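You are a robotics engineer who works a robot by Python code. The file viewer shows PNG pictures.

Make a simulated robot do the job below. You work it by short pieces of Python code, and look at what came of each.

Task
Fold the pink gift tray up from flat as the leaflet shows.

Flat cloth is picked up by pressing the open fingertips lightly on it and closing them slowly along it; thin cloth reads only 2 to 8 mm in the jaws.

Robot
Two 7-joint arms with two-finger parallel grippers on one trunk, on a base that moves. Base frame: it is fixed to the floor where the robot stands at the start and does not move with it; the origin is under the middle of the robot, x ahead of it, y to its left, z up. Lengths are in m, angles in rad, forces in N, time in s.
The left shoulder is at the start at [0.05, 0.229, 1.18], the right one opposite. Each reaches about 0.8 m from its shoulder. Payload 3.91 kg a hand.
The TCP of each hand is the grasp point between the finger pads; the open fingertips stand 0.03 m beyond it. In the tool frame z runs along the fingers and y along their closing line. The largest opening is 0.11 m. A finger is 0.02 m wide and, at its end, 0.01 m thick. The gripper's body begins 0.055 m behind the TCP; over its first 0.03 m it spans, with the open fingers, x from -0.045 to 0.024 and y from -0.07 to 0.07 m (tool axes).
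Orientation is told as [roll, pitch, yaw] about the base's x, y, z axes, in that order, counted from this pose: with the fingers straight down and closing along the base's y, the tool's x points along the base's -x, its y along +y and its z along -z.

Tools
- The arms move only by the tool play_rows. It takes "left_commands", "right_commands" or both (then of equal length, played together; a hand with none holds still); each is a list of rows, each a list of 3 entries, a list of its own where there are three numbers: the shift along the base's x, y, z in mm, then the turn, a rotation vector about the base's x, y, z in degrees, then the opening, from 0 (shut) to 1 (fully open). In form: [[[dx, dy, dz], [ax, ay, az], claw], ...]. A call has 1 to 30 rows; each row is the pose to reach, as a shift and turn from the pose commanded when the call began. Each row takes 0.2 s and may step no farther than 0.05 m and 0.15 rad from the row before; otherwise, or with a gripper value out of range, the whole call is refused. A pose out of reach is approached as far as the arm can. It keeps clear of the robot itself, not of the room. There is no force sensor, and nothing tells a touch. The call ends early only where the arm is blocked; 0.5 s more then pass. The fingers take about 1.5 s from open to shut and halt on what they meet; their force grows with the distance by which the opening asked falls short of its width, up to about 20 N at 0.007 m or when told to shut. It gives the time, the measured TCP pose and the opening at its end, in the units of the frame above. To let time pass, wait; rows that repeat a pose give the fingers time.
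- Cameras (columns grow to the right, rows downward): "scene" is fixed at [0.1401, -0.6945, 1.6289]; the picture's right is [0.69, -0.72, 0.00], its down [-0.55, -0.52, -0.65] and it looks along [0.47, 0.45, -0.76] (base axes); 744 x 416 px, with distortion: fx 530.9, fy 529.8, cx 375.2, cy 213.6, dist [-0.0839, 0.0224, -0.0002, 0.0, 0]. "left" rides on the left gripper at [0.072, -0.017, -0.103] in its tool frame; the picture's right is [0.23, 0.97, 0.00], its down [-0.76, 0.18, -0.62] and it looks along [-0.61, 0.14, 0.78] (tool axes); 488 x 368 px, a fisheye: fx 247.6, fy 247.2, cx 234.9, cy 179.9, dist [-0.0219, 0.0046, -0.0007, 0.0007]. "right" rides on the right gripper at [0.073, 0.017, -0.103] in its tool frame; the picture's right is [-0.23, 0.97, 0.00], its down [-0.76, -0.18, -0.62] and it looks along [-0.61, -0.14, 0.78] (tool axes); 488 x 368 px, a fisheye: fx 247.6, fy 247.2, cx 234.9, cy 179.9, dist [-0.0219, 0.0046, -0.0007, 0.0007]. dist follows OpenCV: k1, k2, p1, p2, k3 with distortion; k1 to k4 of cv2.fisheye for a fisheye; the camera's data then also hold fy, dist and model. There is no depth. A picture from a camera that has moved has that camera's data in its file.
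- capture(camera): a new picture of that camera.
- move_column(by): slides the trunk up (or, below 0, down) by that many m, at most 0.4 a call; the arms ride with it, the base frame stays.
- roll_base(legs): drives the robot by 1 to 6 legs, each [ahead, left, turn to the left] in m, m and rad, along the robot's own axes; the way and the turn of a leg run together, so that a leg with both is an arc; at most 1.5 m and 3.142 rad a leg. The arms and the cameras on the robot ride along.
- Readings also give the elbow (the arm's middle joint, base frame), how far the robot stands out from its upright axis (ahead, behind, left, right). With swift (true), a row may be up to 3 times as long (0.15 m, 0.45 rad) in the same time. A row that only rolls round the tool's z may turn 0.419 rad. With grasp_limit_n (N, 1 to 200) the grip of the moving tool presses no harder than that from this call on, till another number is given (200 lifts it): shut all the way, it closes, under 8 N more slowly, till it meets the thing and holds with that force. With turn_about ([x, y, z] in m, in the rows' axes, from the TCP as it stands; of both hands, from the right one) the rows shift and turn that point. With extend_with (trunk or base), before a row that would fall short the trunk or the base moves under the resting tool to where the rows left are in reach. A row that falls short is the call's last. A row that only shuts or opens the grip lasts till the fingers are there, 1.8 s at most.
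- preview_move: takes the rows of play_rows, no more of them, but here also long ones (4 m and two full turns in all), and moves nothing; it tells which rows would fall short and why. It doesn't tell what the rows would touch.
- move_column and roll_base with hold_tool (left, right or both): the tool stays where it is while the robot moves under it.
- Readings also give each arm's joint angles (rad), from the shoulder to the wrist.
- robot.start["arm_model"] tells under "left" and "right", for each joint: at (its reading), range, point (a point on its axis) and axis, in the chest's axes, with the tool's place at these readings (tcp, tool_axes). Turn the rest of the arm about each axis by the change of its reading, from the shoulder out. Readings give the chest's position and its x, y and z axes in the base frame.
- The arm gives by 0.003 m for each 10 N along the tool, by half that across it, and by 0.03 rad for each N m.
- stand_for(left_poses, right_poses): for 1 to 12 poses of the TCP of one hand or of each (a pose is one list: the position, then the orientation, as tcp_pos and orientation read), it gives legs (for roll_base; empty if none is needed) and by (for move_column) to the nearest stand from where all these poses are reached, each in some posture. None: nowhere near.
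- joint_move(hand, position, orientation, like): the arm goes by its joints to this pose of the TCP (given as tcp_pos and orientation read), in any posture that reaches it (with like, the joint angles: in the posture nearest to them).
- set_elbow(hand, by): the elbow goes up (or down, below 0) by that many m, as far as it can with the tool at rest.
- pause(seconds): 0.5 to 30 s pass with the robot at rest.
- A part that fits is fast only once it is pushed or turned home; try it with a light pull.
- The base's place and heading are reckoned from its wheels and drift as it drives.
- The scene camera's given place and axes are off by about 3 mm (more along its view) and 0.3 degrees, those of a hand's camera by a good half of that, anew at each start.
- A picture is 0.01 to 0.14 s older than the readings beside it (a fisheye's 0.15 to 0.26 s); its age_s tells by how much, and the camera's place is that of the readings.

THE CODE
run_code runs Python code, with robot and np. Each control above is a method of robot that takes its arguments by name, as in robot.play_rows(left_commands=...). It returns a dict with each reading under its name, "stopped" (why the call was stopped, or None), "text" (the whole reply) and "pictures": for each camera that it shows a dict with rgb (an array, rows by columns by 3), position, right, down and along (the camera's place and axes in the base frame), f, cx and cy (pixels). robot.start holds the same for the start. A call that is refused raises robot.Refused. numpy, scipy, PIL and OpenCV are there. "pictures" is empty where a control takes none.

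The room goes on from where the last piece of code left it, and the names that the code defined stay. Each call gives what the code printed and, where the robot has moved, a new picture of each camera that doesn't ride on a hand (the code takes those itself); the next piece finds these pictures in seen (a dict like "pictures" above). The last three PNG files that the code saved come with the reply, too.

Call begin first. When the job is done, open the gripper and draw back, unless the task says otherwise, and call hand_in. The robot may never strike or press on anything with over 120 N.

Request:
begin()

```text
The code runs in /workdir/runs/start0.
t: 0.0
left_tcp_pos: [0.413, -0.049, 1.1846]
left_orientation: [0.0, 0.0, 0.002]
left_grip_width: 0.1101
left_joint angles: [1.998, 0.077, -1.484, 1.37, 1.972, -1.763, 1.353]
left_elbow: [0.3301, 0.2341, 1.3084]
right_tcp_pos: [0.3084, -0.3683, 1.1586]
right_orientation: [0.001, 0.0, 0.0]
right_grip_width: 0.1099
right_joint angles: [0.209, 2.063, 0.11, 2.1, -0.986, 1.597, -2.63]
right_elbow: [0.042, -0.5005, 1.3292]
trunk travel left (down, up): [-0.4, 0.103]
robot x, y, heading: [-0.0003, 0.0006, -0.003]
stands out: [0.459, 0.295, 0.295, 0.575]
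chest position: [-0.0007, 0.0007, 1.1802]
chest axes: [[1.0, 0.0, 0.0], [0.0, 1.0, 0.0], [0.0, 0.0, 1.0]]
at 0 s; pictures: scene
```

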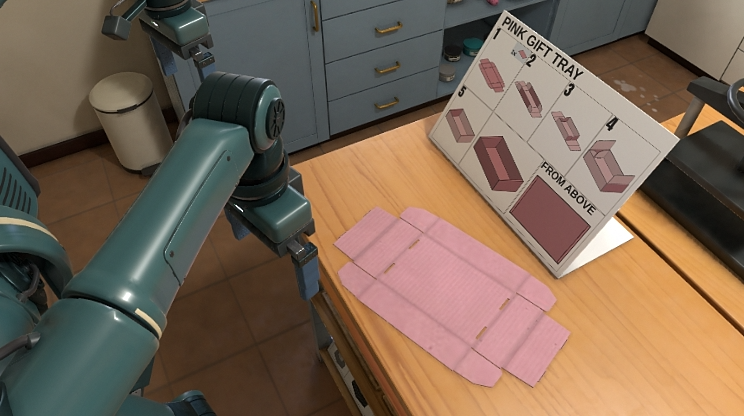

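```python
from PIL import Image
import cv2, json
print(robot.start.keys())
p=robot.start['pictures']['scene']
print({k:v for k,v in p.items() if k!='rgb'})
im=Image.fromarray(p['rgb'])
im.crop((410,0,700,290)).resize((1160,1160),Image.LANCZOS).save('a.png')
im.crop((320,190,590,400)).resize((1215,945),Image.LANCZOS).save('b.png')
l=robot.capture(camera='left'); r=robot.capture(camera='right')
print(l.keys())
Image.fromarray(np.hstack([l['pictures']['left']['rgb'],r['pictures']['right']['rgb']])).save('c.png')
print(robot.start['arm_model'])
```

```text
dict_keys(['stopped', 'text', 't', 'left_tcp_pos', 'left_orientation', 'left_grip_width', 'left_joint angles', 'left_elbow', 'right_tcp_pos', 'right_orientation', 'right_grip_width', 'right_joint angles', 'right_elbow', 'trunk travel left (down, up)', 'robot x, y, heading', 'stands out', 'chest position', 'chest axes', 'pictures', 'arm_model'])
{'position': array([ 0.1401, -0.6945,  1.6289]), 'right': array([ 0.6904, -0.7234,  0.    ]), 'down': array([-0.5497, -0.5247, -0.65  ]), 'along': array([ 0.4702,  0.4488, -0.7599]), 'f': 530.9, 'cx': 375.2, 'cy': 213.6, 'fy': 529.8, 'dist': array([-0.0839,  0.0224, -0.0002,  0.    ,  0.    ]), 'model': 'radial', 'age_s': 0.094}
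dict_keys(['stopped', 'text', 'taken', 'pictures'])
{'left': {'at': [1.9977, 0.07592, -1.48353, 1.36991, 1.97152, -1.76261, 1.35333], 'range': [[-1.15192, 2.96706], [-0.40143, 2.56563], [-2.56563, 2.56563], [0.03491, 2.51327], [-2.86234, 2.86234], [-2.00713, 2.00713], [-3.00197, 3.00197]], 'point': [[0.05, 0.1646, 0.0], [0.05, 0.229, 0.0], [0.1344, 0.2361, 0.0384], [0.332, 0.2327, 0.1302], [0.3701, 0.1461, 0.1562], [0.4136, -0.0493, 0.1951], [0.4136, -0.0494, 0.1401]], 'axis': [[0.0, -1.0, 0.0], [-0.4141, 0.0, 0.9102], [-0.9076, -0.0759, -0.4129], [0.4185, -0.0869, -0.904], [-0.2131, 0.9582, -0.1908], [-0.9762, -0.217, 0.0005], [0.0004, 0.0003, 1.0]], 'slides': [False, False, False, False, False, False, False], 'tcp': [0.4135, -0.0494, 0.0051], 'tool_axes': [[-1.0, -0.0013, 0.0004], [-0.0013, 1.0, -0.0003], [-0.0004, -0.0003, -1.0]]}, 'right': {'at': [0.20961, 2.06298, 0.10978, 2.09998, -0.98681, 1.59733, -2.62986], 'range': [[-1.15192, 2.96706], [-0.40143, 2.56563], [-2.56563, 2.56563], [0.03491, 2.51327], [-2.86234, 2.86234], [-2.00713, 2.00713], [-3.00197, 3.00197]], 'point': [[0.05, -0.1646, 0.0], [0.05, -0.229, 0.0], [0.0409, -0.311, 0.043], [0.0386, -0.5012, 0.1493], [0.1302, -0.4689, 0.1629], [0.3079, -0.369, 0.1684], [0.3079, -0.369, 0.1134]], 'axis': [[0.0, -1.0, 0.0], [-0.9781, 0.0, -0.208], [-0.0983, -0.8813, 0.4622], [-0.2895, 0.4697, 0.834], [0.8715, 0.4896, 0.0267], [-0.4898, 0.8718, 0.0001], [0.0001, 0.0002, -1.0]], 'slides': [False, False, False, False, False, False, False], 'tcp': [0.308, -0.3689, -0.0216], 'tool_axes': [[-1.0, -0.0001, -0.0001], [-0.0001, 1.0, 0.0002], [0.0001, 0.0002, -1.0]]}}
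at 0 s; pictures: a.png, b.png, c.png
```

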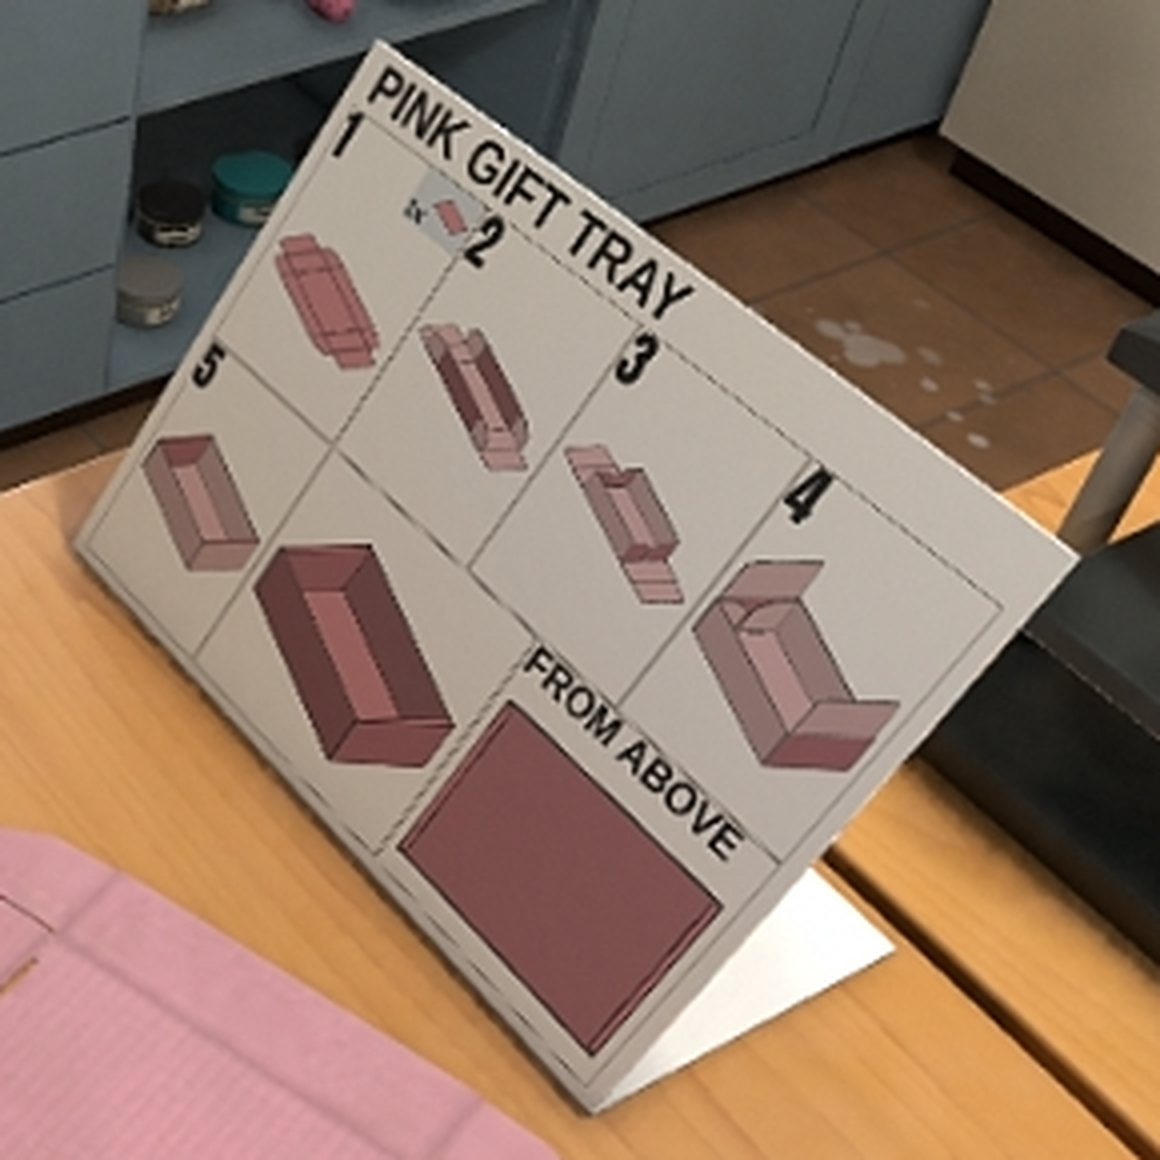

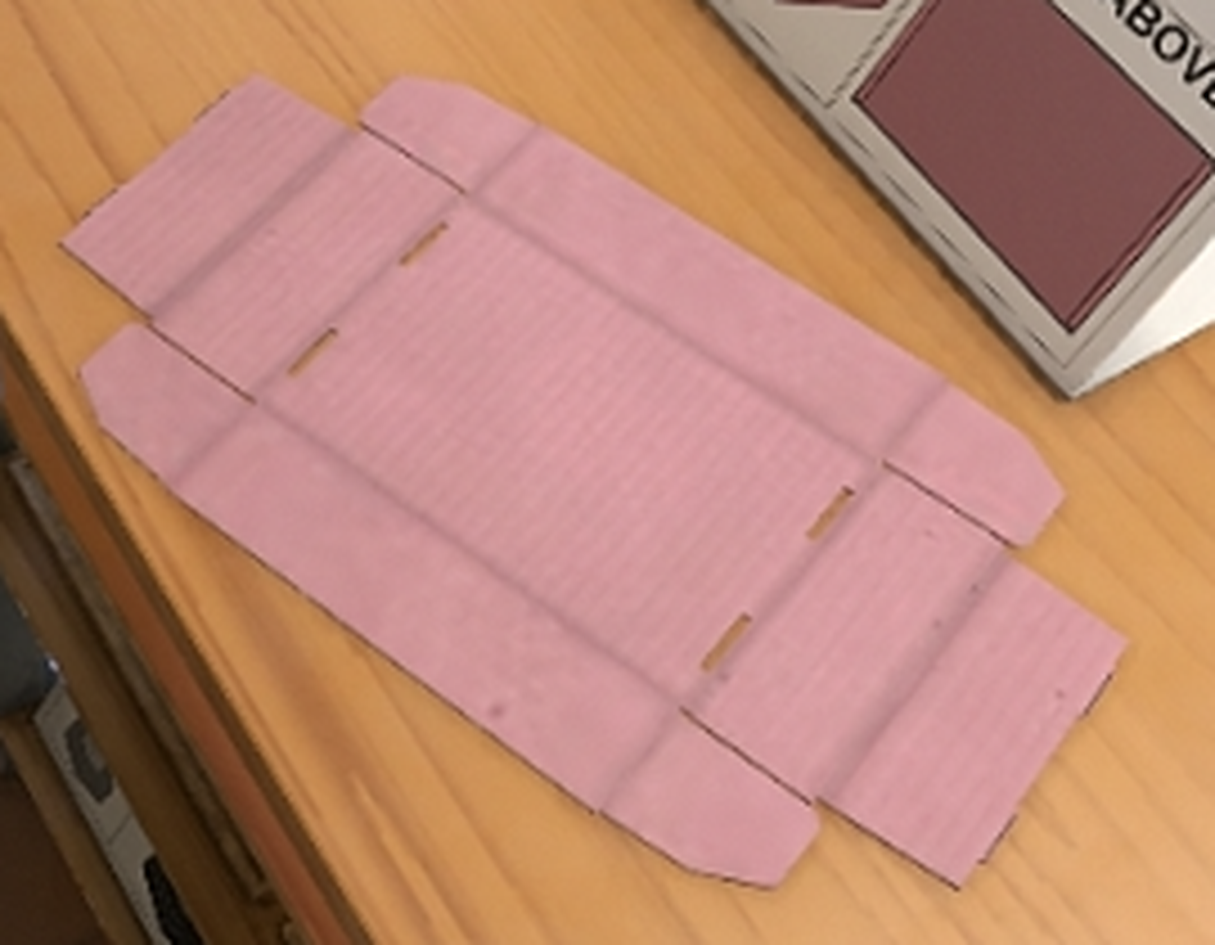

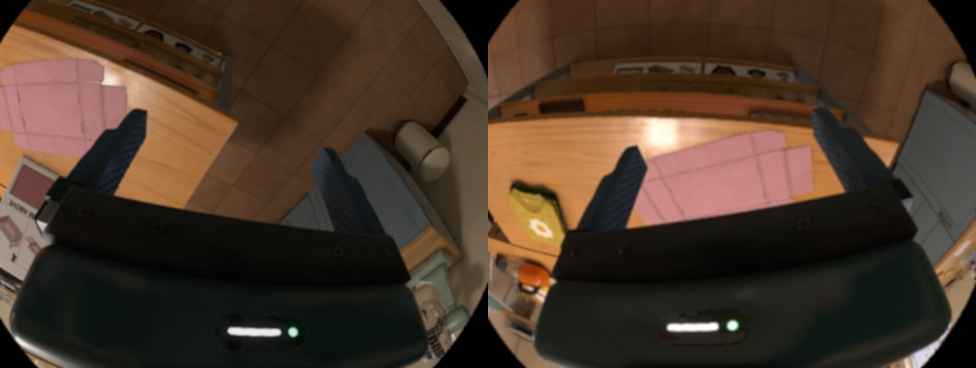

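```python
from scipy.spatial.transform import Rotation as Rot
import time
def camR(p): return np.array([p['right'],p['down'],p['along']],float)
def Kmat(p): return np.array([[p['f'],0,p['cx']],[0,p.get('fy',p['f']),p['cy']],[0,0,1.]])
def isfish(p): return 'fish' in str(p.get('model',''))
def ray(p,uv):
    uv=np.array(uv,float).reshape(-1,1,2)
    if isfish(p):
        x=(uv[:,0,0]-p['cx'])/p['f']; y=(uv[:,0,1]-p['cy'])/p['fy']
        td=np.hypot(x,y)+1e-12; th=td.copy(); k=p['dist']
        for i in range(20):
            th=td/(1+k[0]*th**2+k[1]*th**4+k[2]*th**6+k[3]*th**8)
        d=np.stack([np.sin(th)*x/td,np.sin(th)*y/td,np.cos(th)],1)
    else:
        n=cv2.undistortPoints(uv,Kmat(p),np.array(p['dist'],float))[:,0]
        d=np.c_[n,np.ones(len(n))]
    d=d@camR(p); return d/np.linalg.norm(d,axis=1)[:,None]
def proj(p,P):
    P=np.array(P,float).reshape(-1,3); c=(P-p['position'])@camR(p).T
    if isfish(p):
        r=np.hypot(c[:,0],c[:,1])+1e-12; th=np.arctan2(r,c[:,2]); k=p['dist']
        td=th*(1+k[0]*th**2+k[1]*th**4+k[2]*th**6+k[3]*th**8)
        return np.stack([p['f']*td*c[:,0]/r+p['cx'],p['fy']*td*c[:,1]/r+p['cy']],1)
    x=c[:,0]/c[:,2]; y=c[:,1]/c[:,2]; k=p['dist']; r2=x*x+y*y
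    g=1+k[0]*r2+k[1]*r2**2+k[4]*r2**3
    xd=x*g+2*k[2]*x*y+k[3]*(r2+2*x*x); yd=y*g+k[2]*(r2+2*y*y)+2*k[3]*x*y
    return np.stack([p['f']*xd+p['cx'],p['fy']*yd+p['cy']],1)
def onz(p,uv,z):
    d=ray(p,uv); o=np.array(p['position']); return o+d*((z-o[2])/d[:,2])[:,None]
def tri(obs):
    A=np.zeros((3,3)); b=np.zeros(3)
    for p,uv in obs:
        d=ray(p,uv)[0]; M=np.eye(3)-np.outer(d,d); A+=M; b+=M@p['position']
    X=np.linalg.solve(A,b)
    return X,[np.round(proj(p,X)[0]-uv,1) for p,uv in obs]
L0=l['pictures']['left']; R0=r['pictures']['right']; S0=p
print({k:v for k,v in L0.items() if k!='rgb'})
sc=lambda x,y:(320+(x+.5)/4.5-.5,190+(y+.5)/4.5-.5)
print(tri([(S0,sc(60,245)),(L0,(125,86)),(R0,(810-488,146))]))
print(tri([(S0,sc(255,75)),(R0,(813-488,194))]))
```

```text
{'position': array([ 0.3409, -0.0667,  1.2887]), 'right': array([-2.279e-01,  9.737e-01, -6.000e-04]), 'down': array([0.7616, 0.1786, 0.623 ]), 'along': array([ 0.6068,  0.1416, -0.7822]), 'f': 247.6, 'cx': 234.9, 'cy': 179.9, 'fy': 247.2, 'dist': array([-0.0219,  0.0046, -0.0007,  0.0007]), 'model': 'fisheye', 'age_s': 0.17}
(array([ 0.50220195, -0.24012244,  0.86626284]), [array([-1.5,  1.9]), array([-0.6,  1.9]), array([0.3, 0.3])])
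(array([ 0.62127892, -0.23798159,  0.8756496 ]), [array([-0. , -0.3]), array([-0.2, -0.2])])
at 0 s; pictures: none, as the robot has not moved
```

```python
pts={'endL_near':(60,245),'endL_far':(255,75),'baseL_near':(255,402),'baseL_far':(467,193),'baseR_near':(682,708),'baseR_far':(884,462),'endR_near':(960,888),'endR_far':(1130,640),'wallN_L':(165,485),'wallN_R':(597,812),'wallF_L':(540,125),'wallF_R':(948,383),'midR_n':(818,800),'midR_f':(1012,547),'earNR':(778,887),'earFR':(1065,495)}
for k,v in pts.items(): print(k,onz(S0,sc(*v),0.872).round(4))
for k,v in {'leafBL':(429,136),'leafBR':(558,278),'foot':(633,237),'tabcorner':(293,166),'edge':(405,415)}.items(): print(k,onz(S0,v,0.87).round(4))
def topview(p,z,xr,yr,res=0.0005):
    # picture up = +x, left = +y
    xs=np.arange(xr[1],xr[0],-res); ys=np.arange(yr[1],yr[0],-res)
    X,Y=np.meshgrid(xs,ys,indexing='ij')
    uv=proj(p,np.c_[X.ravel(),Y.ravel(),np.full(X.size,z)]).astype(np.float32)
    return cv2.remap(p['rgb'],uv[:,0].reshape(X.shape),uv[:,1].reshape(X.shape),cv2.INTER_CUBIC)
Image.fromarray(topview(S0,0.872,(0.3,0.9),(-0.9,-0.05),0.0007)).save('a.png')
src=np.float32([[503,11],[679,139],[558,278],[429,136]]); dst=np.float32([[0,0],[1200,0],[1200,900],[0,900]])
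Image.fromarray(cv2.warpPerspective(S0['rgb'],cv2.getPerspectiveTransform(src,dst),(1200,900),flags=cv2.INTER_CUBIC)).save('b.png')
```

```text
endL_near [[ 0.5042 -0.2424  0.872 ]]
endL_far [[ 0.6231 -0.2363  0.872 ]]
baseL_near [[ 0.5038 -0.3499  0.872 ]]
baseL_far [[ 0.6362 -0.3423  0.872 ]]
baseR_near [[ 0.5137 -0.5441  0.872 ]]
baseR_far [[ 0.6456 -0.5384  0.872 ]]
endR_near [[ 0.5246 -0.6512  0.872 ]]
endR_far [[ 0.6439 -0.645   0.872 ]]
wallN_L [[ 0.4545 -0.3511  0.872 ]]
wallN_R [[ 0.4636 -0.5465  0.872 ]]
wallF_L [[ 0.6847 -0.3409  0.872 ]]
wallF_R [[ 0.6923 -0.5362  0.872 ]]
midR_n [[ 0.518  -0.5984  0.872 ]]
midR_f [[ 0.6474 -0.5933  0.872 ]]
earNR [[ 0.4838 -0.6067  0.872 ]]
earFR [[ 0.68   -0.5959  0.872 ]]
leafBL [[ 0.8494 -0.1778  0.87  ]]
leafBR [[ 0.7211 -0.5748  0.87  ]]
foot [[ 0.8972 -0.6302  0.87  ]]
tabcorner [[ 0.5865 -0.0362  0.87  ]]
edge [[ 0.3639 -0.5399  0.87  ]]
at 0 s; pictures: a.png, b.png
```

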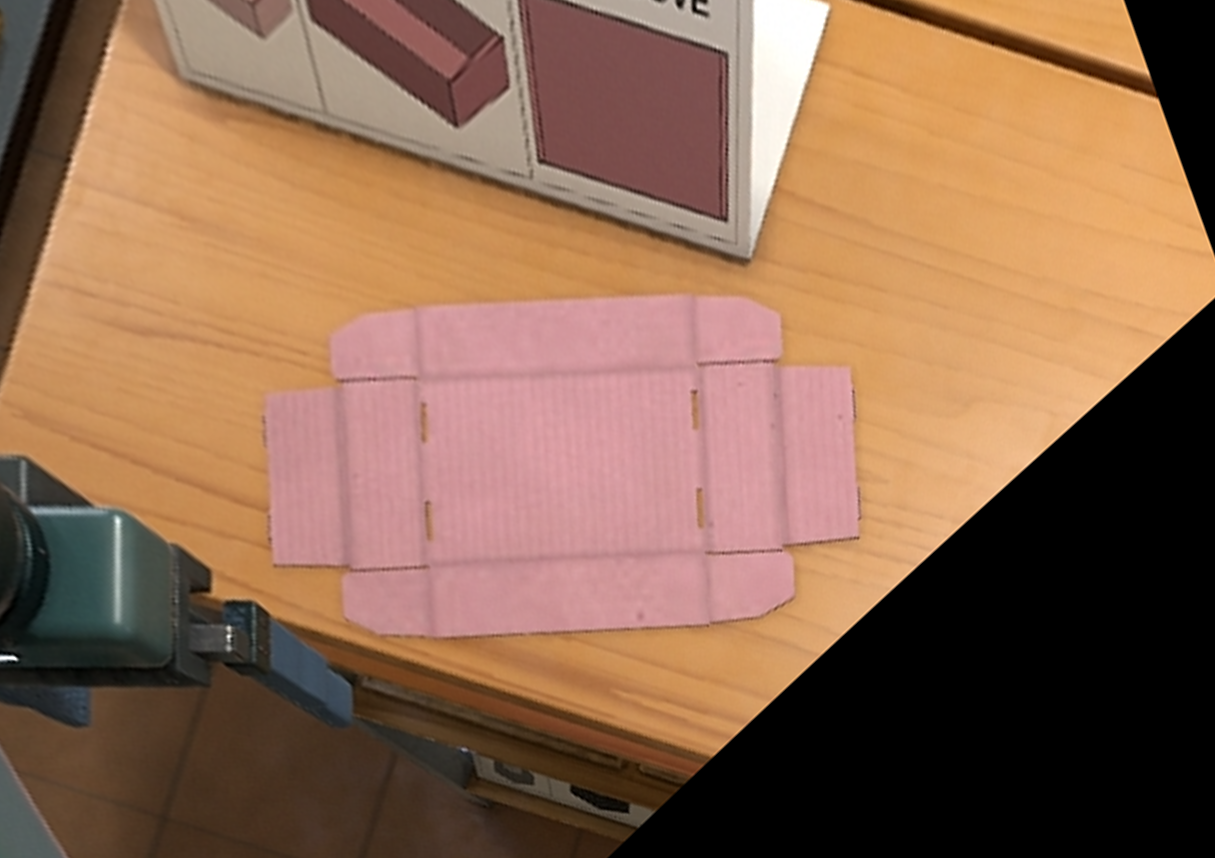

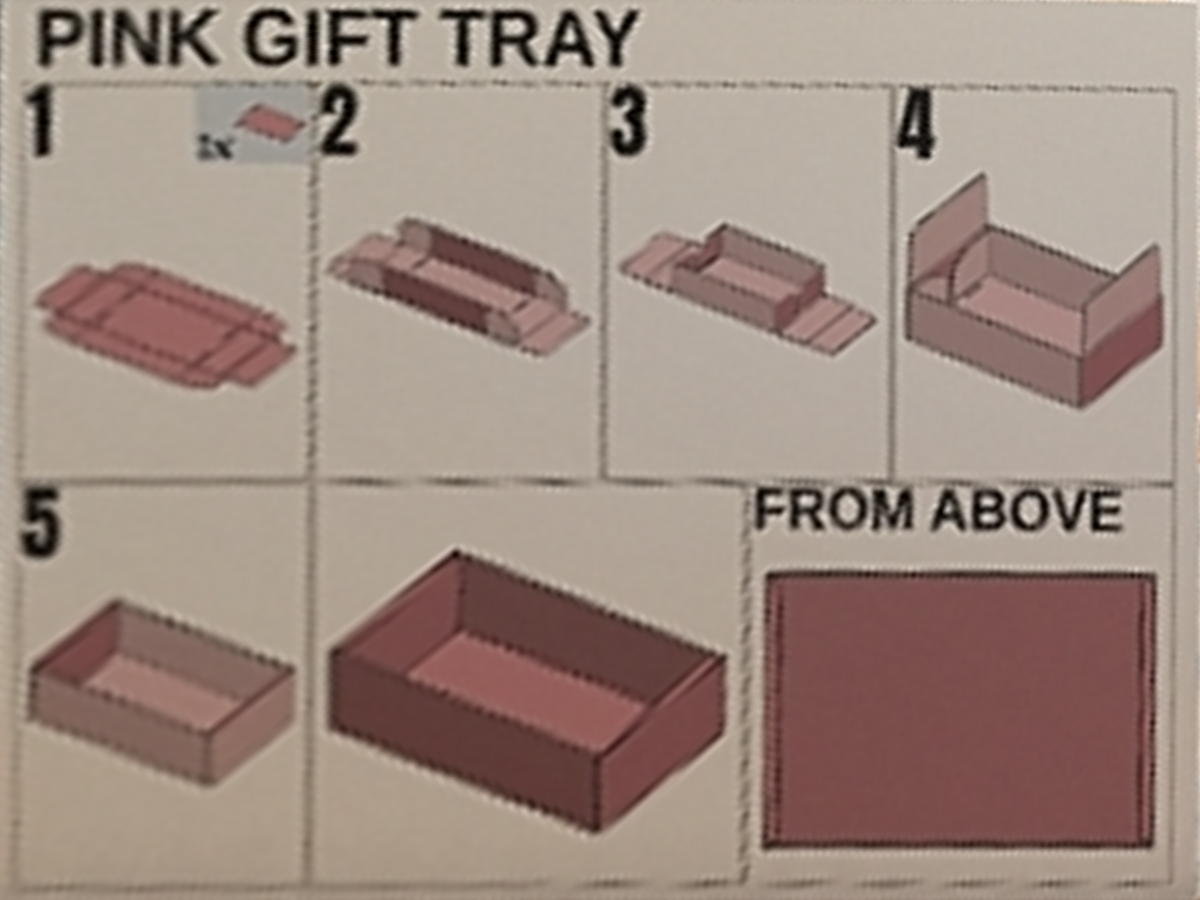

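```python
RT0=np.diag([-1.,1,-1])
def o2R(o): return Rot.from_euler('xyz',o).as_matrix()@RT0
def R2o(R): return Rot.from_matrix(R@RT0.T).as_euler('xyz')
last=dict(robot.start)
cmd={}
def sync(hands=('left','right'),grip=False):
    for h in hands:
        g=cmd[h][2] if (h in cmd and not grip) else min(1,last[h+'_grip_width']/0.11)
        cmd[h]=[np.array(last[h+'_tcp_pos'],float),o2R(last[h+'_orientation']),g]
sync()
def upd(res):
    for k,v in res.items():
        if k not in('pictures',): last[k]=v
    return res
def st():
    for h in('left','right'):
        e=(np.array(last[h+'_tcp_pos'])-cmd[h][0])*1000
        print(h,np.round(last[h+'_tcp_pos'],4),np.round(np.degrees(last[h+'_orientation']),1),'w',last[h+'_grip_width'],'err mm',e.round(1),'q',last[h+'_joint angles'])
    print('t',last['t'],'stopped',last['stopped'])
def cap(c):
    return robot.capture(camera=c)['pictures'][c]
def save(img,name,s=1,box=None):
    if isinstance(img,dict): img=img['rgb']
    im=Image.fromarray(img)
    if box: im=im.crop(box)
    if s!=1: im=im.resize((int(im.width*s),int(im.height*s)),Image.BICUBIC)
    im.save(name)
print(robot.stand_for(left_poses=[[0.57,-0.3,0.92,0,0,0],[0.6,-0.55,0.92,0,0,0]],right_poses=[[0.57,-0.62,0.92,0,0,0],[0.6,-0.35,0.92,0,0,0]]))
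save(R0,'a.png',2.5)
```

```text
{'stopped': None, 'text': 'legs: None\nby: None', 'legs': None, 'by': None, 'pictures': {}}
at 0 s; pictures: scene, a.png
```

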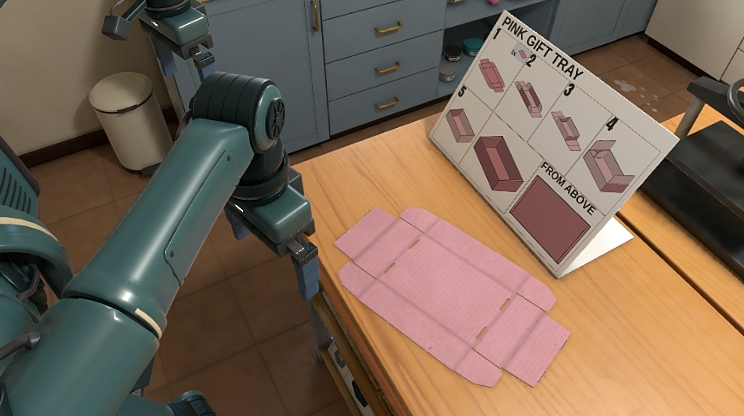

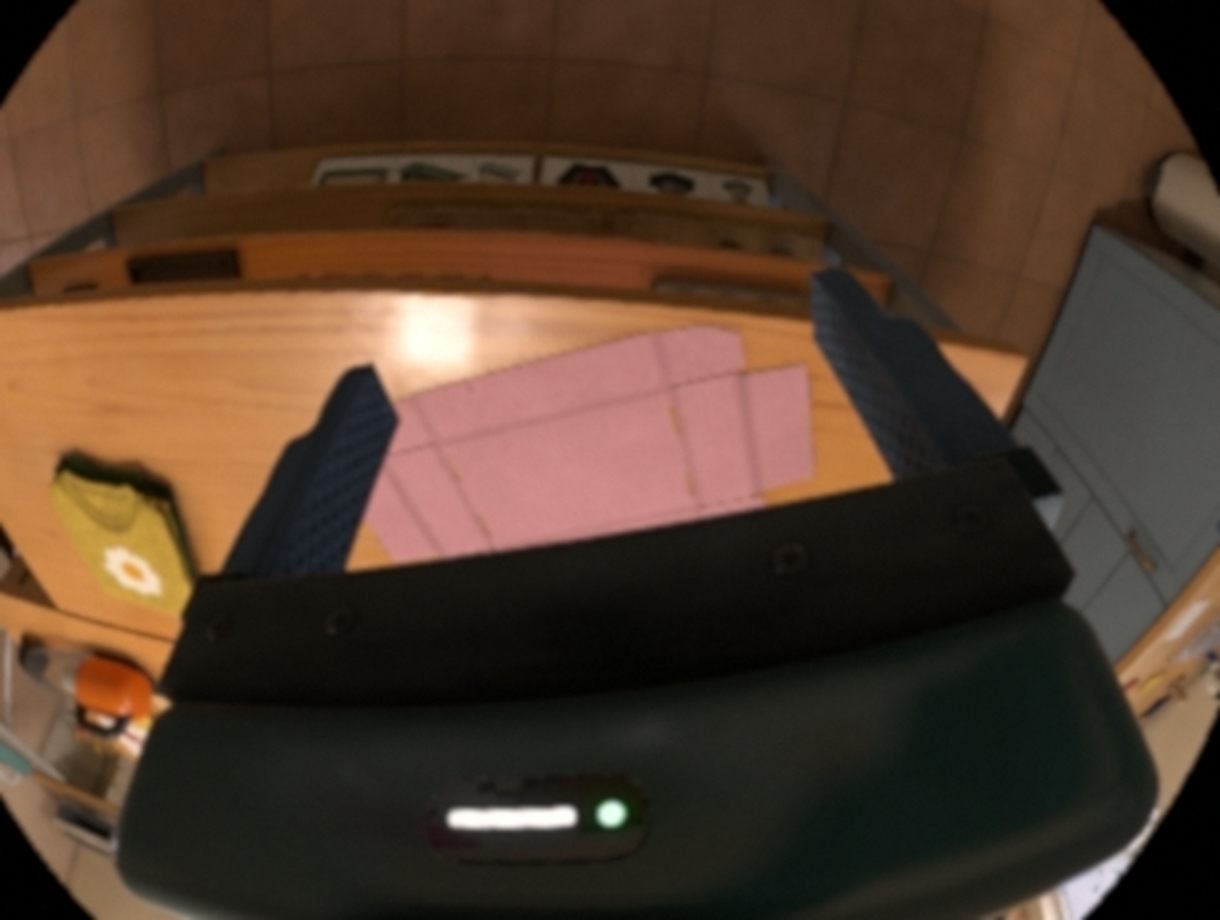

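```python
from scipy.spatial.transform import Slerp
def Rx(d): return Rot.from_euler('x',d,degrees=True).as_matrix()
def Ry(d): return Rot.from_euler('y',d,degrees=True).as_matrix()
def Rz(d): return Rot.from_euler('z',d,degrees=True).as_matrix()
def rv(R): return Rot.from_matrix(R).as_rotvec()
def fill(prev,w):
    w=list(w)+[None]*(3-len(w))
    return [np.array(prev[0] if w[0] is None else w[0],float),np.array(prev[1] if w[1] is None else w[1]),prev[2] if w[2] is None else w[2]]
def interp(a,b,s):
    return [a[0]+(b[0]-a[0])*s,Rot.from_rotvec(rv(b[1]@a[1].T)*s).as_matrix()@a[1],a[2]+(b[2]-a[2])*s]
def mkrows(h,poses):
    c=cmd[h]
    return [[[float(x) for x in (q[0]-c[0])*1000],[float(x) for x in np.degrees(rv(q[1]@c[1].T))],float(np.clip(q[2],0,1))] for q in poses]
def play(P,**kw):
    n=len(next(iter(P.values())))
    for i in range(0,n,30):
        args={h+'_commands':mkrows(h,P[h][i:i+30]) for h in P}
        res=upd(robot.play_rows(**args,**kw))
        for h in P: cmd[h]=[x.copy() if hasattr(x,'copy') else x for x in P[h][i:i+30][-1]]
        if res['stopped']:
            print('STOPPED',res['stopped']); print(res['text']); sync(list(P)); return False
    return True
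def plan(left=None,right=None,v=0.03,w=0.12):
    W={h:(x if isinstance(x,list) else [x]) for h,x in(('left',left),('right',right)) if x is not None}
    n=max(len(x) for x in W.values()); cur={h:cmd[h] for h in W}; P={h:[] for h in W}
    for i in range(n):
        nx={h:(fill(cur[h],W[h][i]) if i<len(W[h]) else cur[h]) for h in W}
        k=max(1,max(int(np.ceil(max(np.linalg.norm(nx[h][0]-cur[h][0])/v,np.linalg.norm(rv(nx[h][1]@cur[h][1].T))/w)-1e-6)) for h in W))
        for j in range(1,k+1):
            for h in W: P[h].append(interp(cur[h],nx[h],j/k))
        cur=nx
    return P
def go(left=None,right=None,v=0.03,w=0.12,**kw):
    return play(plan(left,right,v,w),**kw)
def prev(left=None,right=None):
    P=plan(left,right,v=0.1,w=0.4)
    print(robot.preview_move(**{h+'_commands':mkrows(h,P[h][:30]) for h in P})['text'])
go(right=([0.33,-0.33,1.17],Ry(35)@RT0))
st()
c=cap('right'); save(c,'a.png',2)
print(last['stands out'])
```

```text
left [ 0.4128 -0.0493  1.1847] [0.  0.  0.1] w 0.1101 err mm [-0.2 -0.3  0.1] q [1.997, 0.077, -1.484, 1.37, 1.97, -1.763, 1.354]
right [ 0.3297 -0.3314  1.1699] [ 0.  34.9  0.1] w 0.1099 err mm [-0.3 -1.4 -0.1] q [-0.428, 2.395, 0.403, 1.728, -0.611, 1.887, -2.721]
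t 1.8 stopped None
[0.495, 0.295, 0.295, 0.507]
at 2 s; pictures: scene, a.png
```

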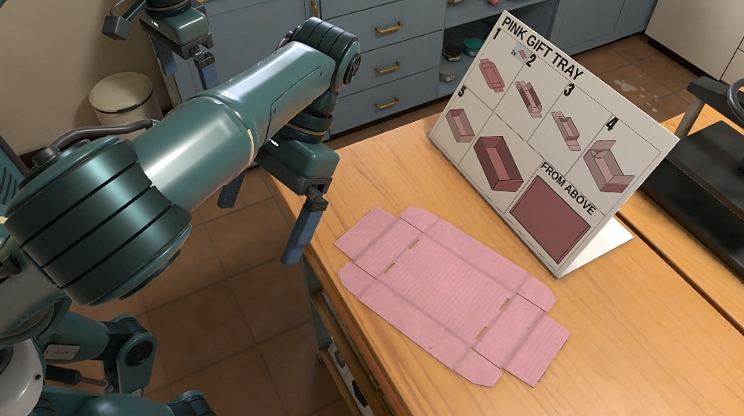

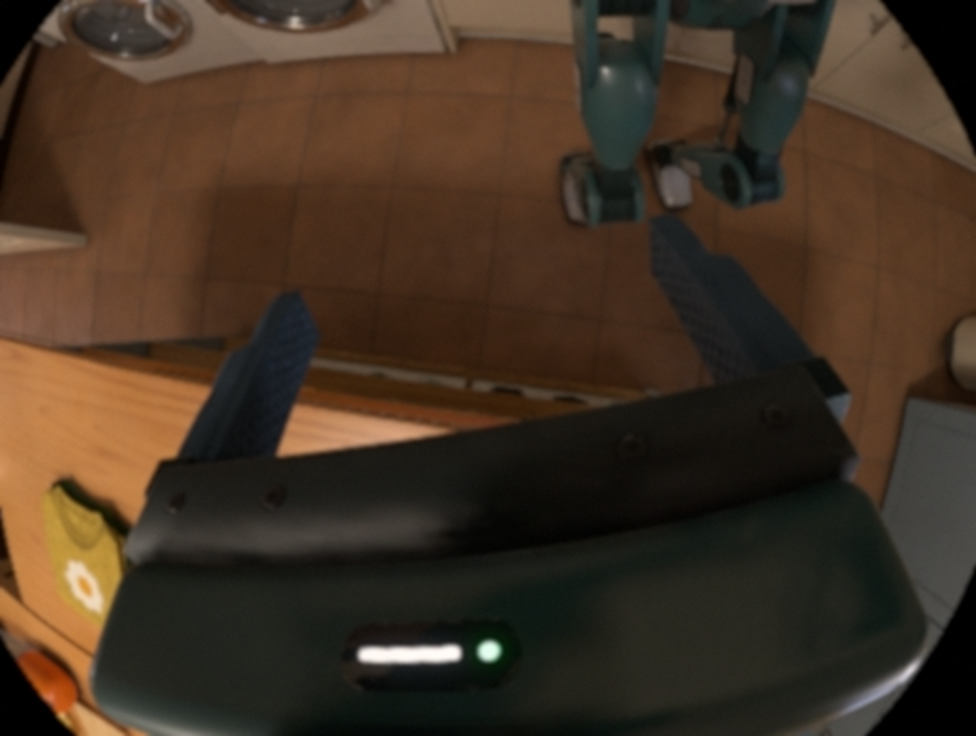

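```python
E=onz(R0,np.array([[0,305],[200,293],[430,291],[640,302],[800,320],[1025,352]])/2.5,0.872); print(E.round(4))
E2=onz(S0,[[405,415],[363,342],[333,292],[320,268]],0.872); print(E2.round(4))
AM=robot.start['arm_model']
def fk(h,q):
    m=AM[h]; R=np.eye(3); t=np.zeros(3); J=[]
    for i in range(7):
        a=R@np.array(m['axis'][i]); a/=np.linalg.norm(a); pt=R@np.array(m['point'][i])+t
        J.append((pt,a))
        Ri=Rot.from_rotvec(a*(q[i]-m['at'][i])).as_matrix()
        R=Ri@R; t=Ri@(t-pt)+pt
    return R@np.array(m['tcp'])+t, R@np.array(m['tool_axes']).T, J
def chest():
    return np.array(last['chest position']),np.array(last['chest axes']).T
for h in('left','right'):
    P,R,J=fk(h,last[h+'_joint angles']); c0,C=chest(); print(c0+C@P,np.degrees(R2o(C@R)))
def ik(h,P,R,q0,c0=None,C=None,it=80):
    if c0 is None: c0,C=chest()
    Pt=C.T@(np.array(P)-c0); Rt=C.T@R; q=np.array(q0,float); rg=np.array(AM[h]['range']); lo=rg[:,0]+.05; hi=rg[:,1]-.05
    for _ in range(it):
        p_,R_,J=fk(h,q); e=np.r_[Pt-p_,0.2*rv(Rt@R_.T)]
        if np.linalg.norm(e)<3e-4: break
        Jm=np.array([np.r_[np.cross(a,p_-pt),0.2*a] for pt,a in J]).T
        for k in range(2):
            dq=Jm.T@np.linalg.solve(Jm@Jm.T+1e-4*np.eye(6),e)
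            bad=((q<=lo+1e-6)&(dq<0))|((q>=hi-1e-6)&(dq>0))
            if not bad.any(): break
            Jm[:,bad]=0
        dq*=min(1,0.3/(np.abs(dq).max()+1e-9)); q=np.clip(q+dq,lo,hi)
    return q,np.linalg.norm(e)
```

```text
[[ 0.2321 -0.9423  0.872 ]
 [ 0.3192 -0.6811  0.872 ]
 [ 0.3775 -0.4972  0.872 ]
 [ 0.4213 -0.3576  0.872 ]
 [ 0.4578 -0.2446  0.872 ]
 [ 0.521  -0.0292  0.872 ]]
[[ 0.3633 -0.5403  0.872 ]
 [ 0.4042 -0.4161  0.872 ]
 [ 0.435  -0.3157  0.872 ]
 [ 0.453  -0.2641  0.872 ]]
[ 0.41316867 -0.04844106  1.18549607] [ 0.04130914 -0.02554421  0.19225432]
[ 0.32913701 -0.32912313  1.16912327] [-0.03873243 34.92915821  0.15823059]
at 2 s; pictures: none, as the robot has not moved
```

```python
go(right=([0.33,-0.27,1.16],RT0),left=([0.38,0.08,1.18],RT0))
res=upd(robot.roll_base(legs=[[0,0,-0.297],[0,-0.265,0],[0.165,0,0]])); print(res['text']); sync()
```

```text
t: 8.8
left_tcp_pos: [0.4636, -0.3305, 1.1807]
left_orientation: [0.001, 0.0, -0.286]
left_grip_width: 0.1101
left_joint angles: [1.988, 0.506, -1.442, 1.806, 2.014, -1.792, 1.377]
left_elbow: [0.4712, -0.0383, 1.298]
right_tcp_pos: [0.3183, -0.6516, 1.1597]
right_orientation: [-0.001, -0.001, -0.284]
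right_grip_width: 0.1099
right_joint angles: [-0.18, 2.241, 0.536, 2.135, -0.866, 1.445, -2.381]
right_elbow: [0.0454, -0.7726, 1.3699]
trunk travel left (down, up): [-0.4, 0.103]
robot x, y, heading: [0.0811, -0.2995, -0.287]
stands out: [0.424, 0.295, 0.421, 0.54]
chest position: [0.0782, -0.2996, 1.1789]
chest axes: [[0.9589, -0.2838, 0.0004], [0.2838, 0.9589, -0.0001], [-0.0003, 0.0002, 1.0]]
at 9 s; pictures: scene
```

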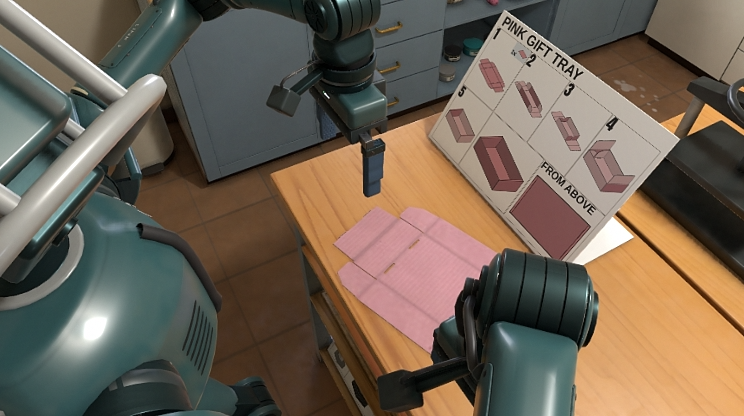

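```python
RW=Rz(-17.2); OW=RW@np.array([0.5077,-0.26,0.872])
def toW(P): return (np.array(P,float)-OW)@RW
def toB(P): return np.array(P,float)@RW.T+OW
def camW(p):
    q=dict(p); q['position']=toW(p['position'])
    for k in('right','down','along'): q[k]=RW.T@np.array(p[k])
    return q
def meas(h): return toW(last[h+'_tcp_pos']),RW.T@o2R(last[h+'_orientation'])
def sync(hands=('left','right'),grip=False):
    for h in hands:
        g=cmd[h][2] if (h in cmd and not grip) else min(1,last[h+'_grip_width']/0.11)
        P,R=meas(h); cmd[h]=[P,R,g]
def mkrows(h,poses):
    c=cmd[h]
    return [[[float(x) for x in RW@(q[0]-c[0])*1000],[float(x) for x in RW@np.degrees(rv(q[1]@c[1].T))],float(np.clip(q[2],0,1))] for q in poses]
def st():
    for h in('left','right'):
        P,R=meas(h); e=(P-cmd[h][0])*1000; er=np.degrees(rv(R@cmd[h][1].T))
        print(h,(P*1000).round(1),np.round(np.degrees(R2o(R)),1),'w',last[h+'_grip_width'],'err',e.round(1),er.round(1),'q',np.round(last[h+'_joint angles'],2),'elb',(toW(last[h+'_elbow'])*1000).round())
    print('t',last['t'],'stopped',last['stopped'])
def cap(c): return camW(robot.capture(camera=c)['pictures'][c])
def chest(): return toW(last['chest position']),RW.T@np.array(last['chest axes']).T
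def jmove(h,P,R,like=None):
    a=dict(hand=h,position=[float(x) for x in toB(P)],orientation=[float(x) for x in R2o(RW@R)])
    if like is not None: a['like']=[float(x) for x in like]
    res=upd(robot.joint_move(**a))
    if res['stopped']: print(res['text']); sync([h])
    else: cmd[h]=[np.array(P,float),R,cmd[h][2]]
sync(); st(); print(chest())
S0w=camW(S0)
for k,v in pts.items(): print(k,(onz(S0w,sc(*v),0)*1000).round(1))
prev(left=([0.13,0.12,0.14],RT0),right=([0.13,-0.12,0.14],RT0))
```

```text
left [ 32.9  81.4 308.7] [0.1 0.  0.8] w 0.1101 err [0. 0. 0.] [0. 0. 0.] q [ 1.99  0.51 -1.44  1.81  2.01 -1.79  1.38] elb [-46. 363. 426.]
right [ -11.  -268.3  287.7] [-0.1 -0.1  0.9] w 0.1099 err [0. 0. 0.] [0. 0. 0.] q [-0.18  2.24  0.54  2.13 -0.87  1.44 -2.38] elb [-236. -465.  498.]
t 8.8 stopped None
(array([-0.3444031 , -0.00307703,  0.3069    ]), array([[ 9.99938366e-01, -1.24464500e-02, -3.45725119e-04],
       [ 1.24464500e-02,  9.99938366e-01,  1.02343257e-04],
       [ 4.00000000e-04, -1.00000000e-04,  1.00000000e+00]]))
endL_near [[ 45.7 177.6   0. ]]
endL_far [[157.4 218.5   0. ]]
baseL_near [[77.  74.7  0. ]]
baseL_far [[201.3 121.1   0. ]]
baseR_near [[ 143.9 -107.8    0. ]]
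baseR_far [[268.3 -63.4   0. ]]
endR_near [[ 186. -207.    0.]]
endR_far [[ 298.1 -165.8    0. ]]
wallN_L [[30.3 59.   0. ]]
wallN_R [[  96.7 -125.     0. ]]
wallF_L [[247.2 136.8   0. ]]
wallF_R [[312.2 -47.5   0. ]]
midR_n [[ 164.1 -158.5    0. ]]
midR_f [[ 286.2 -115.4    0. ]]
earNR [[ 133.8 -176.5    0. ]]
earFR [[ 318.1 -108.2    0. ]]
right hand would fall short: row 3 (row 3: joint 1, 2 at its end (1 is at the shoulder); short by 0.022 m and 0.0 rad; another posture of the arm reaches the last pose; with extend_with the robot looks for a place from which the rows are in reach)
at 9 s; pictures: scene
```

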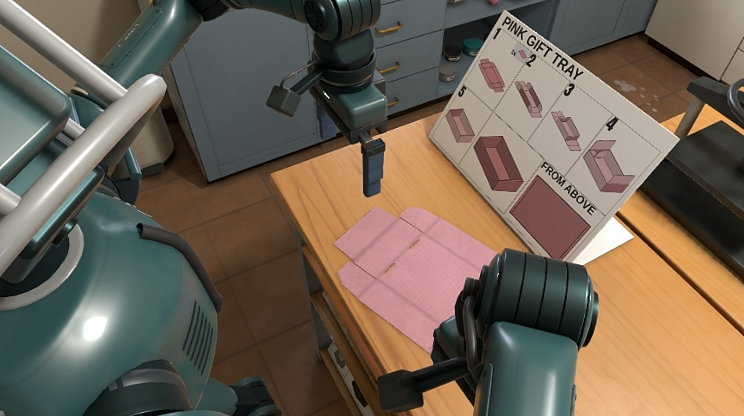

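```python
rng=np.random.default_rng(0)
def sols(h,P,R,n=40):
    rg=np.array(AM[h]['range']); out=[]; c0,C=chest()
    for i in range(n):
        q,e=ik(h,P,R,rng.uniform(rg[:,0],rg[:,1]))
        if e<1e-3:
            m=np.minimum(q-rg[:,0],rg[:,1]-q).min(); el=c0+C@fk(h,q)[2][3][0]
            out.append((m,q,el))
    out.sort(key=lambda x:-x[0]); return out
for h,s in(('left',1),('right',-1)):
    print(h)
    for m,q,el in sols(h,[0.13,0.12*s,0.14],RT0)[:14]: print(round(m,2),q.round(2),el.round(2))
```

```text
left
0.4 [ 1.61  0.56 -1.55  1.66  1.61 -1.61  1.09] [-0.03  0.38  0.32]
0.3 [ 2.13  0.39 -2.26  1.66  2.09 -1.13  0.95] [-0.04  0.33  0.45]
0.25 [ 1.44  0.54 -1.33  1.66 -1.67  1.76 -2.05] [-0.02  0.37  0.28]
0.25 [ 2.16  0.36 -2.32  1.66  2.15 -1.09  0.93] [-0.05  0.33  0.46]
0.19 [ 2.2   0.33 -2.37  1.66 -0.94  1.05 -2.25] [-0.05  0.32  0.47]
0.16 [ 1.35  0.51 -1.2   1.66  1.39 -1.84  1.08] [-0.02  0.37  0.25]
0.15 [ 2.22  0.31 -2.41  1.66 -0.9   1.02 -2.27] [-0.05  0.31  0.48]
0.05 [ 1.24  0.46 -1.04  1.66 -1.86  1.95 -2.09] [-0.03  0.35  0.22]
0.05 [ 1.24  0.46 -1.04  1.66  1.29 -1.95  1.05] [-0.03  0.35  0.22]
right
0.54 [ 1.96  0.51 -2.02  1.68 -1.25  1.3  -2.08] [-0.03 -0.36  0.4 ]
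0.54 [ 1.77  0.57 -1.77  1.68 -1.41  1.47 -2.04] [-0.02 -0.38  0.36]
0.52 [ 1.98  0.5  -2.05  1.68  1.91 -1.28  1.05] [-0.03 -0.36  0.41]
0.48 [ 2.01  0.49 -2.08  1.68  1.94 -1.25  1.05] [-0.03 -0.36  0.42]
0.47 [ 2.02  0.49 -2.1   1.68  1.94 -1.24  1.04] [-0.03 -0.36  0.42]
0.33 [ 1.53  0.57 -1.45  1.68  1.55 -1.67  1.12] [-0.02 -0.38  0.3 ]
0.31 [ 2.12  0.42 -2.25  1.68 -1.07  1.14 -2.16] [-0.04 -0.34  0.45]
0.31 [ 2.13  0.42 -2.26  1.68 -1.07  1.13 -2.16] [-0.04 -0.34  0.45]
0.27 [ 2.15  0.4  -2.3   1.68 -1.03  1.1  -2.18] [-0.04 -0.33  0.46]
0.22 [ 2.18  0.37 -2.35  1.68 -0.98  1.07 -2.2 ] [-0.04 -0.33  0.46]
0.1 [ 1.28  0.51 -1.11  1.68  1.34 -1.9   1.09] [-0.02 -0.36  0.24]
0.1 [ 1.28  0.51 -1.11  1.68  1.34 -1.91  1.09] [-0.02 -0.36  0.24]
0.08 [ 1.25  0.5  -1.07  1.68  1.32 -1.93  1.08] [-0.02 -0.36  0.23]
0.06 [ 1.24  0.49 -1.05  1.68  1.3  -1.95  1.08] [-0.02 -0.36  0.23]
at 9 s; pictures: none, as the robot has not moved
```

```python
go(left=([0.06,0.22,0.28],RT0))
q,e=ik('right',[0.06,-0.25,0.27],RT0,[1.9,0.53,-1.9,1.68,1.8,-1.38,1.08]); print(q,e)
try:
    jmove('right',[0.06,-0.25,0.27],RT0,like=q)
except robot.Refused as ex: print(ex)
st()
```

```text
[ 2.19750709  0.98278692 -1.83720169  1.91813318  1.97894497 -1.70248659
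  0.92863299] 0.00014307117111578426
left [ 61.2 221.2 279.6] [-0.1  0.1 -0.2] w 0.1101 err [ 1.2  1.2 -0.4] [-0.1  0.1 -0.2] q [ 1.91  0.89 -1.46  1.88  1.9  -1.85  1.03] elb [-104.  458.  381.]
right [  61.1 -249.1  270.8] [-0.1 -0.2 -0.3] w 0.1099 err [1.1 0.9 0.8] [-0.1 -0.2 -0.3] q [ 2.13  0.99 -1.76  1.92  1.95 -1.73  0.95] elb [-129. -477.  404.]
t 16.0 stopped None
at 16 s; pictures: scene
```

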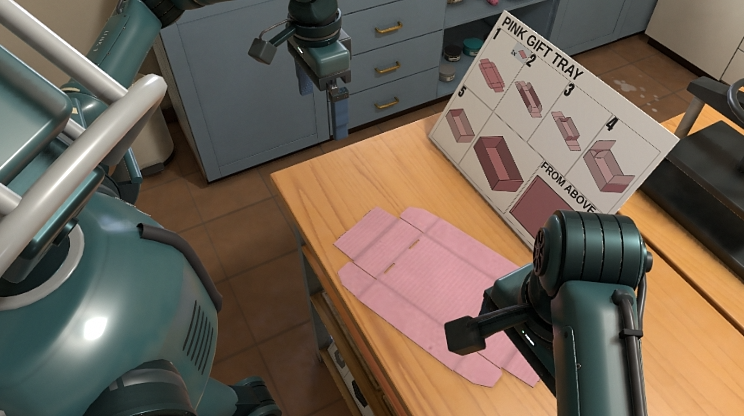

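```python
go(left=([0.15,0.15,0.10],RT0),right=([0.2,-0.13,0.10],RT0))
st()
robot.pause(seconds=0.5)
L1=cap('left'); R1=cap('right'); save(L1,'a.png',2.5); save(R1,'b.png',2.5)
```

```text
left [153.8 150.2 100.2] [ 0.1  0.2 -0.2] w 0.1101 err [3.8 0.2 0.2] [ 0.1  0.2 -0.2] q [ 1.56  0.6  -1.62  1.58  1.57 -1.51  0.97] elb [-29. 390. 307.]
right [ 199.8 -130.2   98.6] [ 0.  -0.2 -0.2] w 0.1099 err [-0.2 -0.2 -1.4] [-0.  -0.2 -0.2] q [ 1.7   0.45 -1.85  1.34  1.74 -1.38  0.88] elb [  -3. -342.  342.]
t 18.2 stopped None
at 19 s; pictures: scene, a.png, b.png
```

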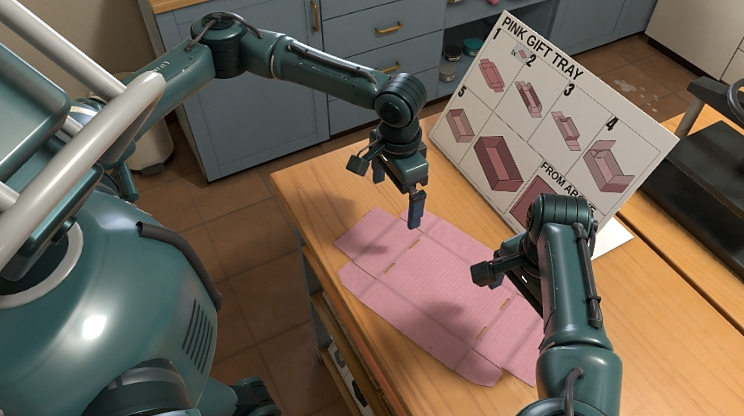

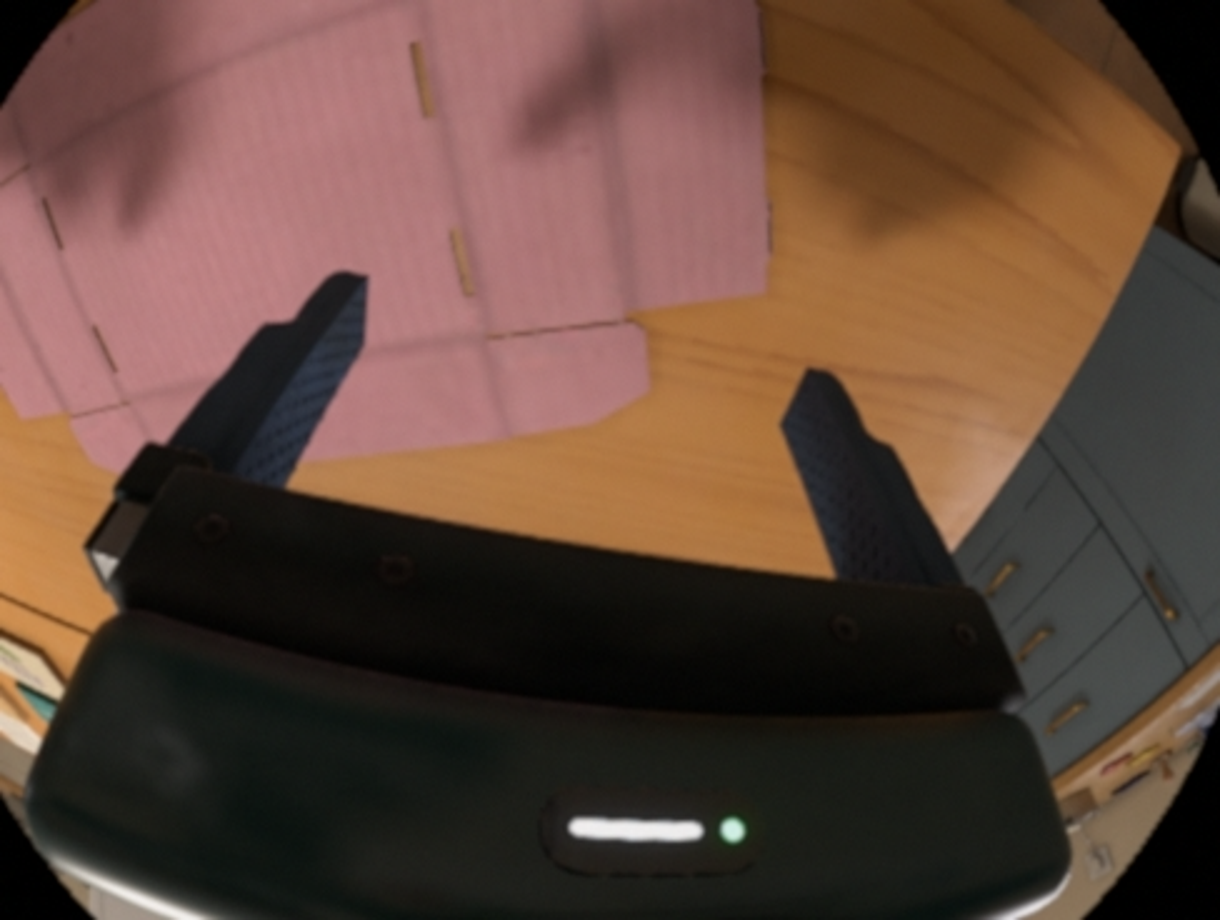

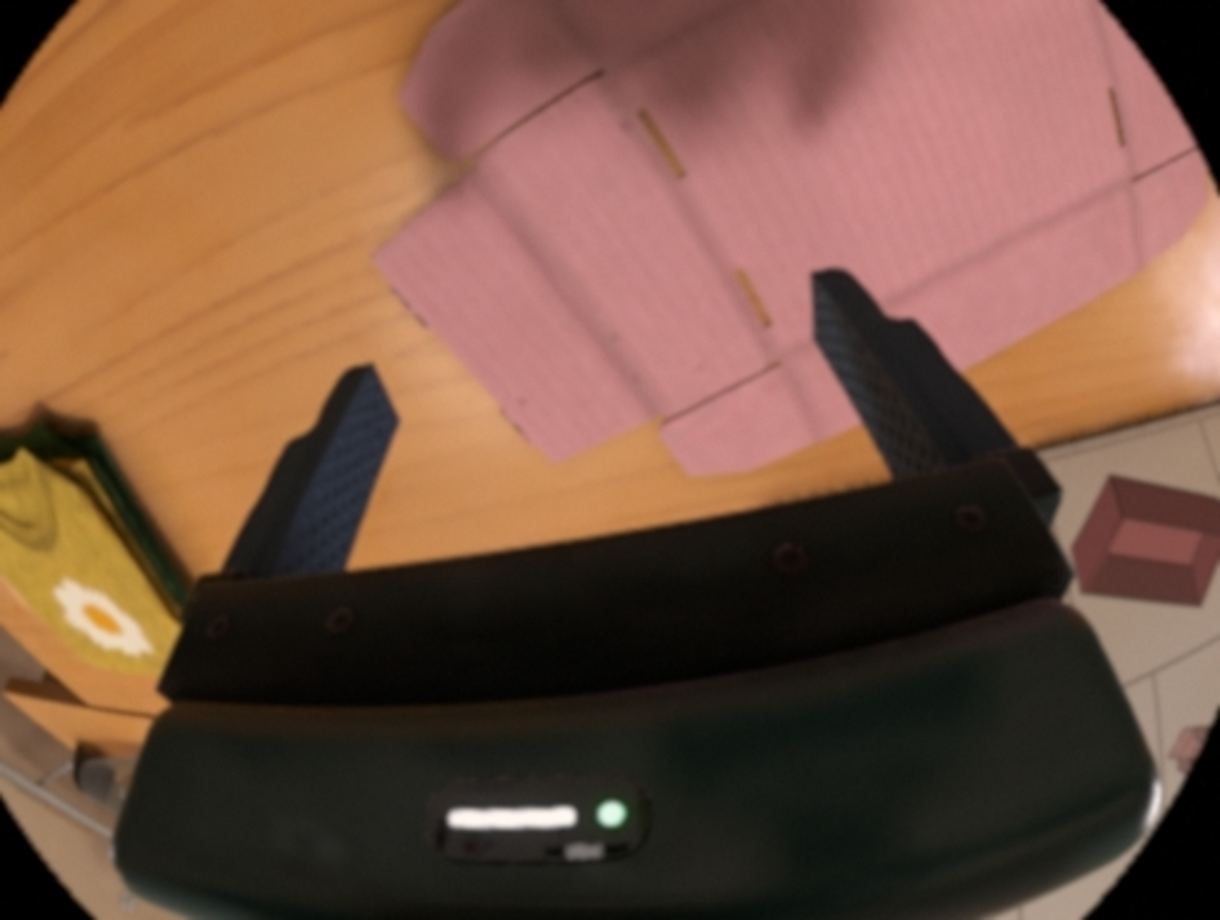

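```python
upd(robot.pause(seconds=0.5)); st()
f=lambda x,y,s=2.5:((x+.5)/s-.5,(y+.5)/s-.5)
pairs={'Lfar_slot_in':((456,230),(1112,89)),'Lfar_slot_out':((470,295),(1123,146)),'Lfar_corner':((489,338),(1135,180)),
'Rnear_slot_out':((46,198),(644,111)),'Rnear_slot_in':((61,248),(682,177)),'Rfar_in':((96,326),(740,269)),'Rfar_out':((115,372),(768,325)),'Rfar_corner':((127,404),(778,364)),'Rnear_corner':((27,168),(603,72))}
for k,(a,b) in pairs.items():
    X,e=tri([(L1,f(*a)),(R1,f(*b))]); print(k,(X*1000).round(1),e)
save(np.vstack([topview(L1,0,(0.0,0.34),(-0.25,0.25),0.0005),topview(R1,0,(0.0,0.34),(-0.25,0.25),0.0005)]),'a.png')
```

```text
left [153.9 150.1 100.6] [-0.1  0.1 -0.2] w 0.1101 err [3.9 0.1 0.6] [-0.1  0.1 -0.2] q [ 1.56  0.6  -1.62  1.58  1.57 -1.51  0.97] elb [-29. 390. 307.]
right [ 200.  -130.5   98.6] [-0.  -0.3 -0.2] w 0.1099 err [ 0.  -0.5 -1.4] [-0.  -0.3 -0.2] q [ 1.7   0.45 -1.85  1.35  1.74 -1.38  0.88] elb [  -4. -346.  346.]
t 19.2 stopped None
Lfar_slot_in [156.5 102.   -6.8] [array([0. , 0.1]), array([-0. , -0.1])]
Lfar_slot_out [181.7 110.6  -7. ] [array([-0. ,  0.5]), array([-0.1, -0.4])]
Lfar_corner [197.6 120.4  -6.1] [array([-0. ,  0.2]), array([-0. , -0.1])]
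Rnear_slot_out [157.4 -99.5  -8.2] [array([0., 0.]), array([0., 0.])]
Rnear_slot_in [182.4 -91.7  -7. ] [array([0. , 0.4]), array([-0.2, -0.5])]
Rfar_in [222.1 -76.1  -7.8] [array([ 0. , -0.2]), array([0.2, 0.3])]
Rfar_out [246.9 -67.9  -6.6] [array([ 0. , -0.1]), array([0.1, 0.1])]
Rfar_corner [266.1 -64.9  -7.1] [array([ 0. , -0.2]), array([0.1, 0.2])]
Rnear_corner [ 141.4 -109.6   -6. ] [array([-0. , -0.3]), array([0.2, 0.4])]
at 19 s; pictures: scene, a.png
```

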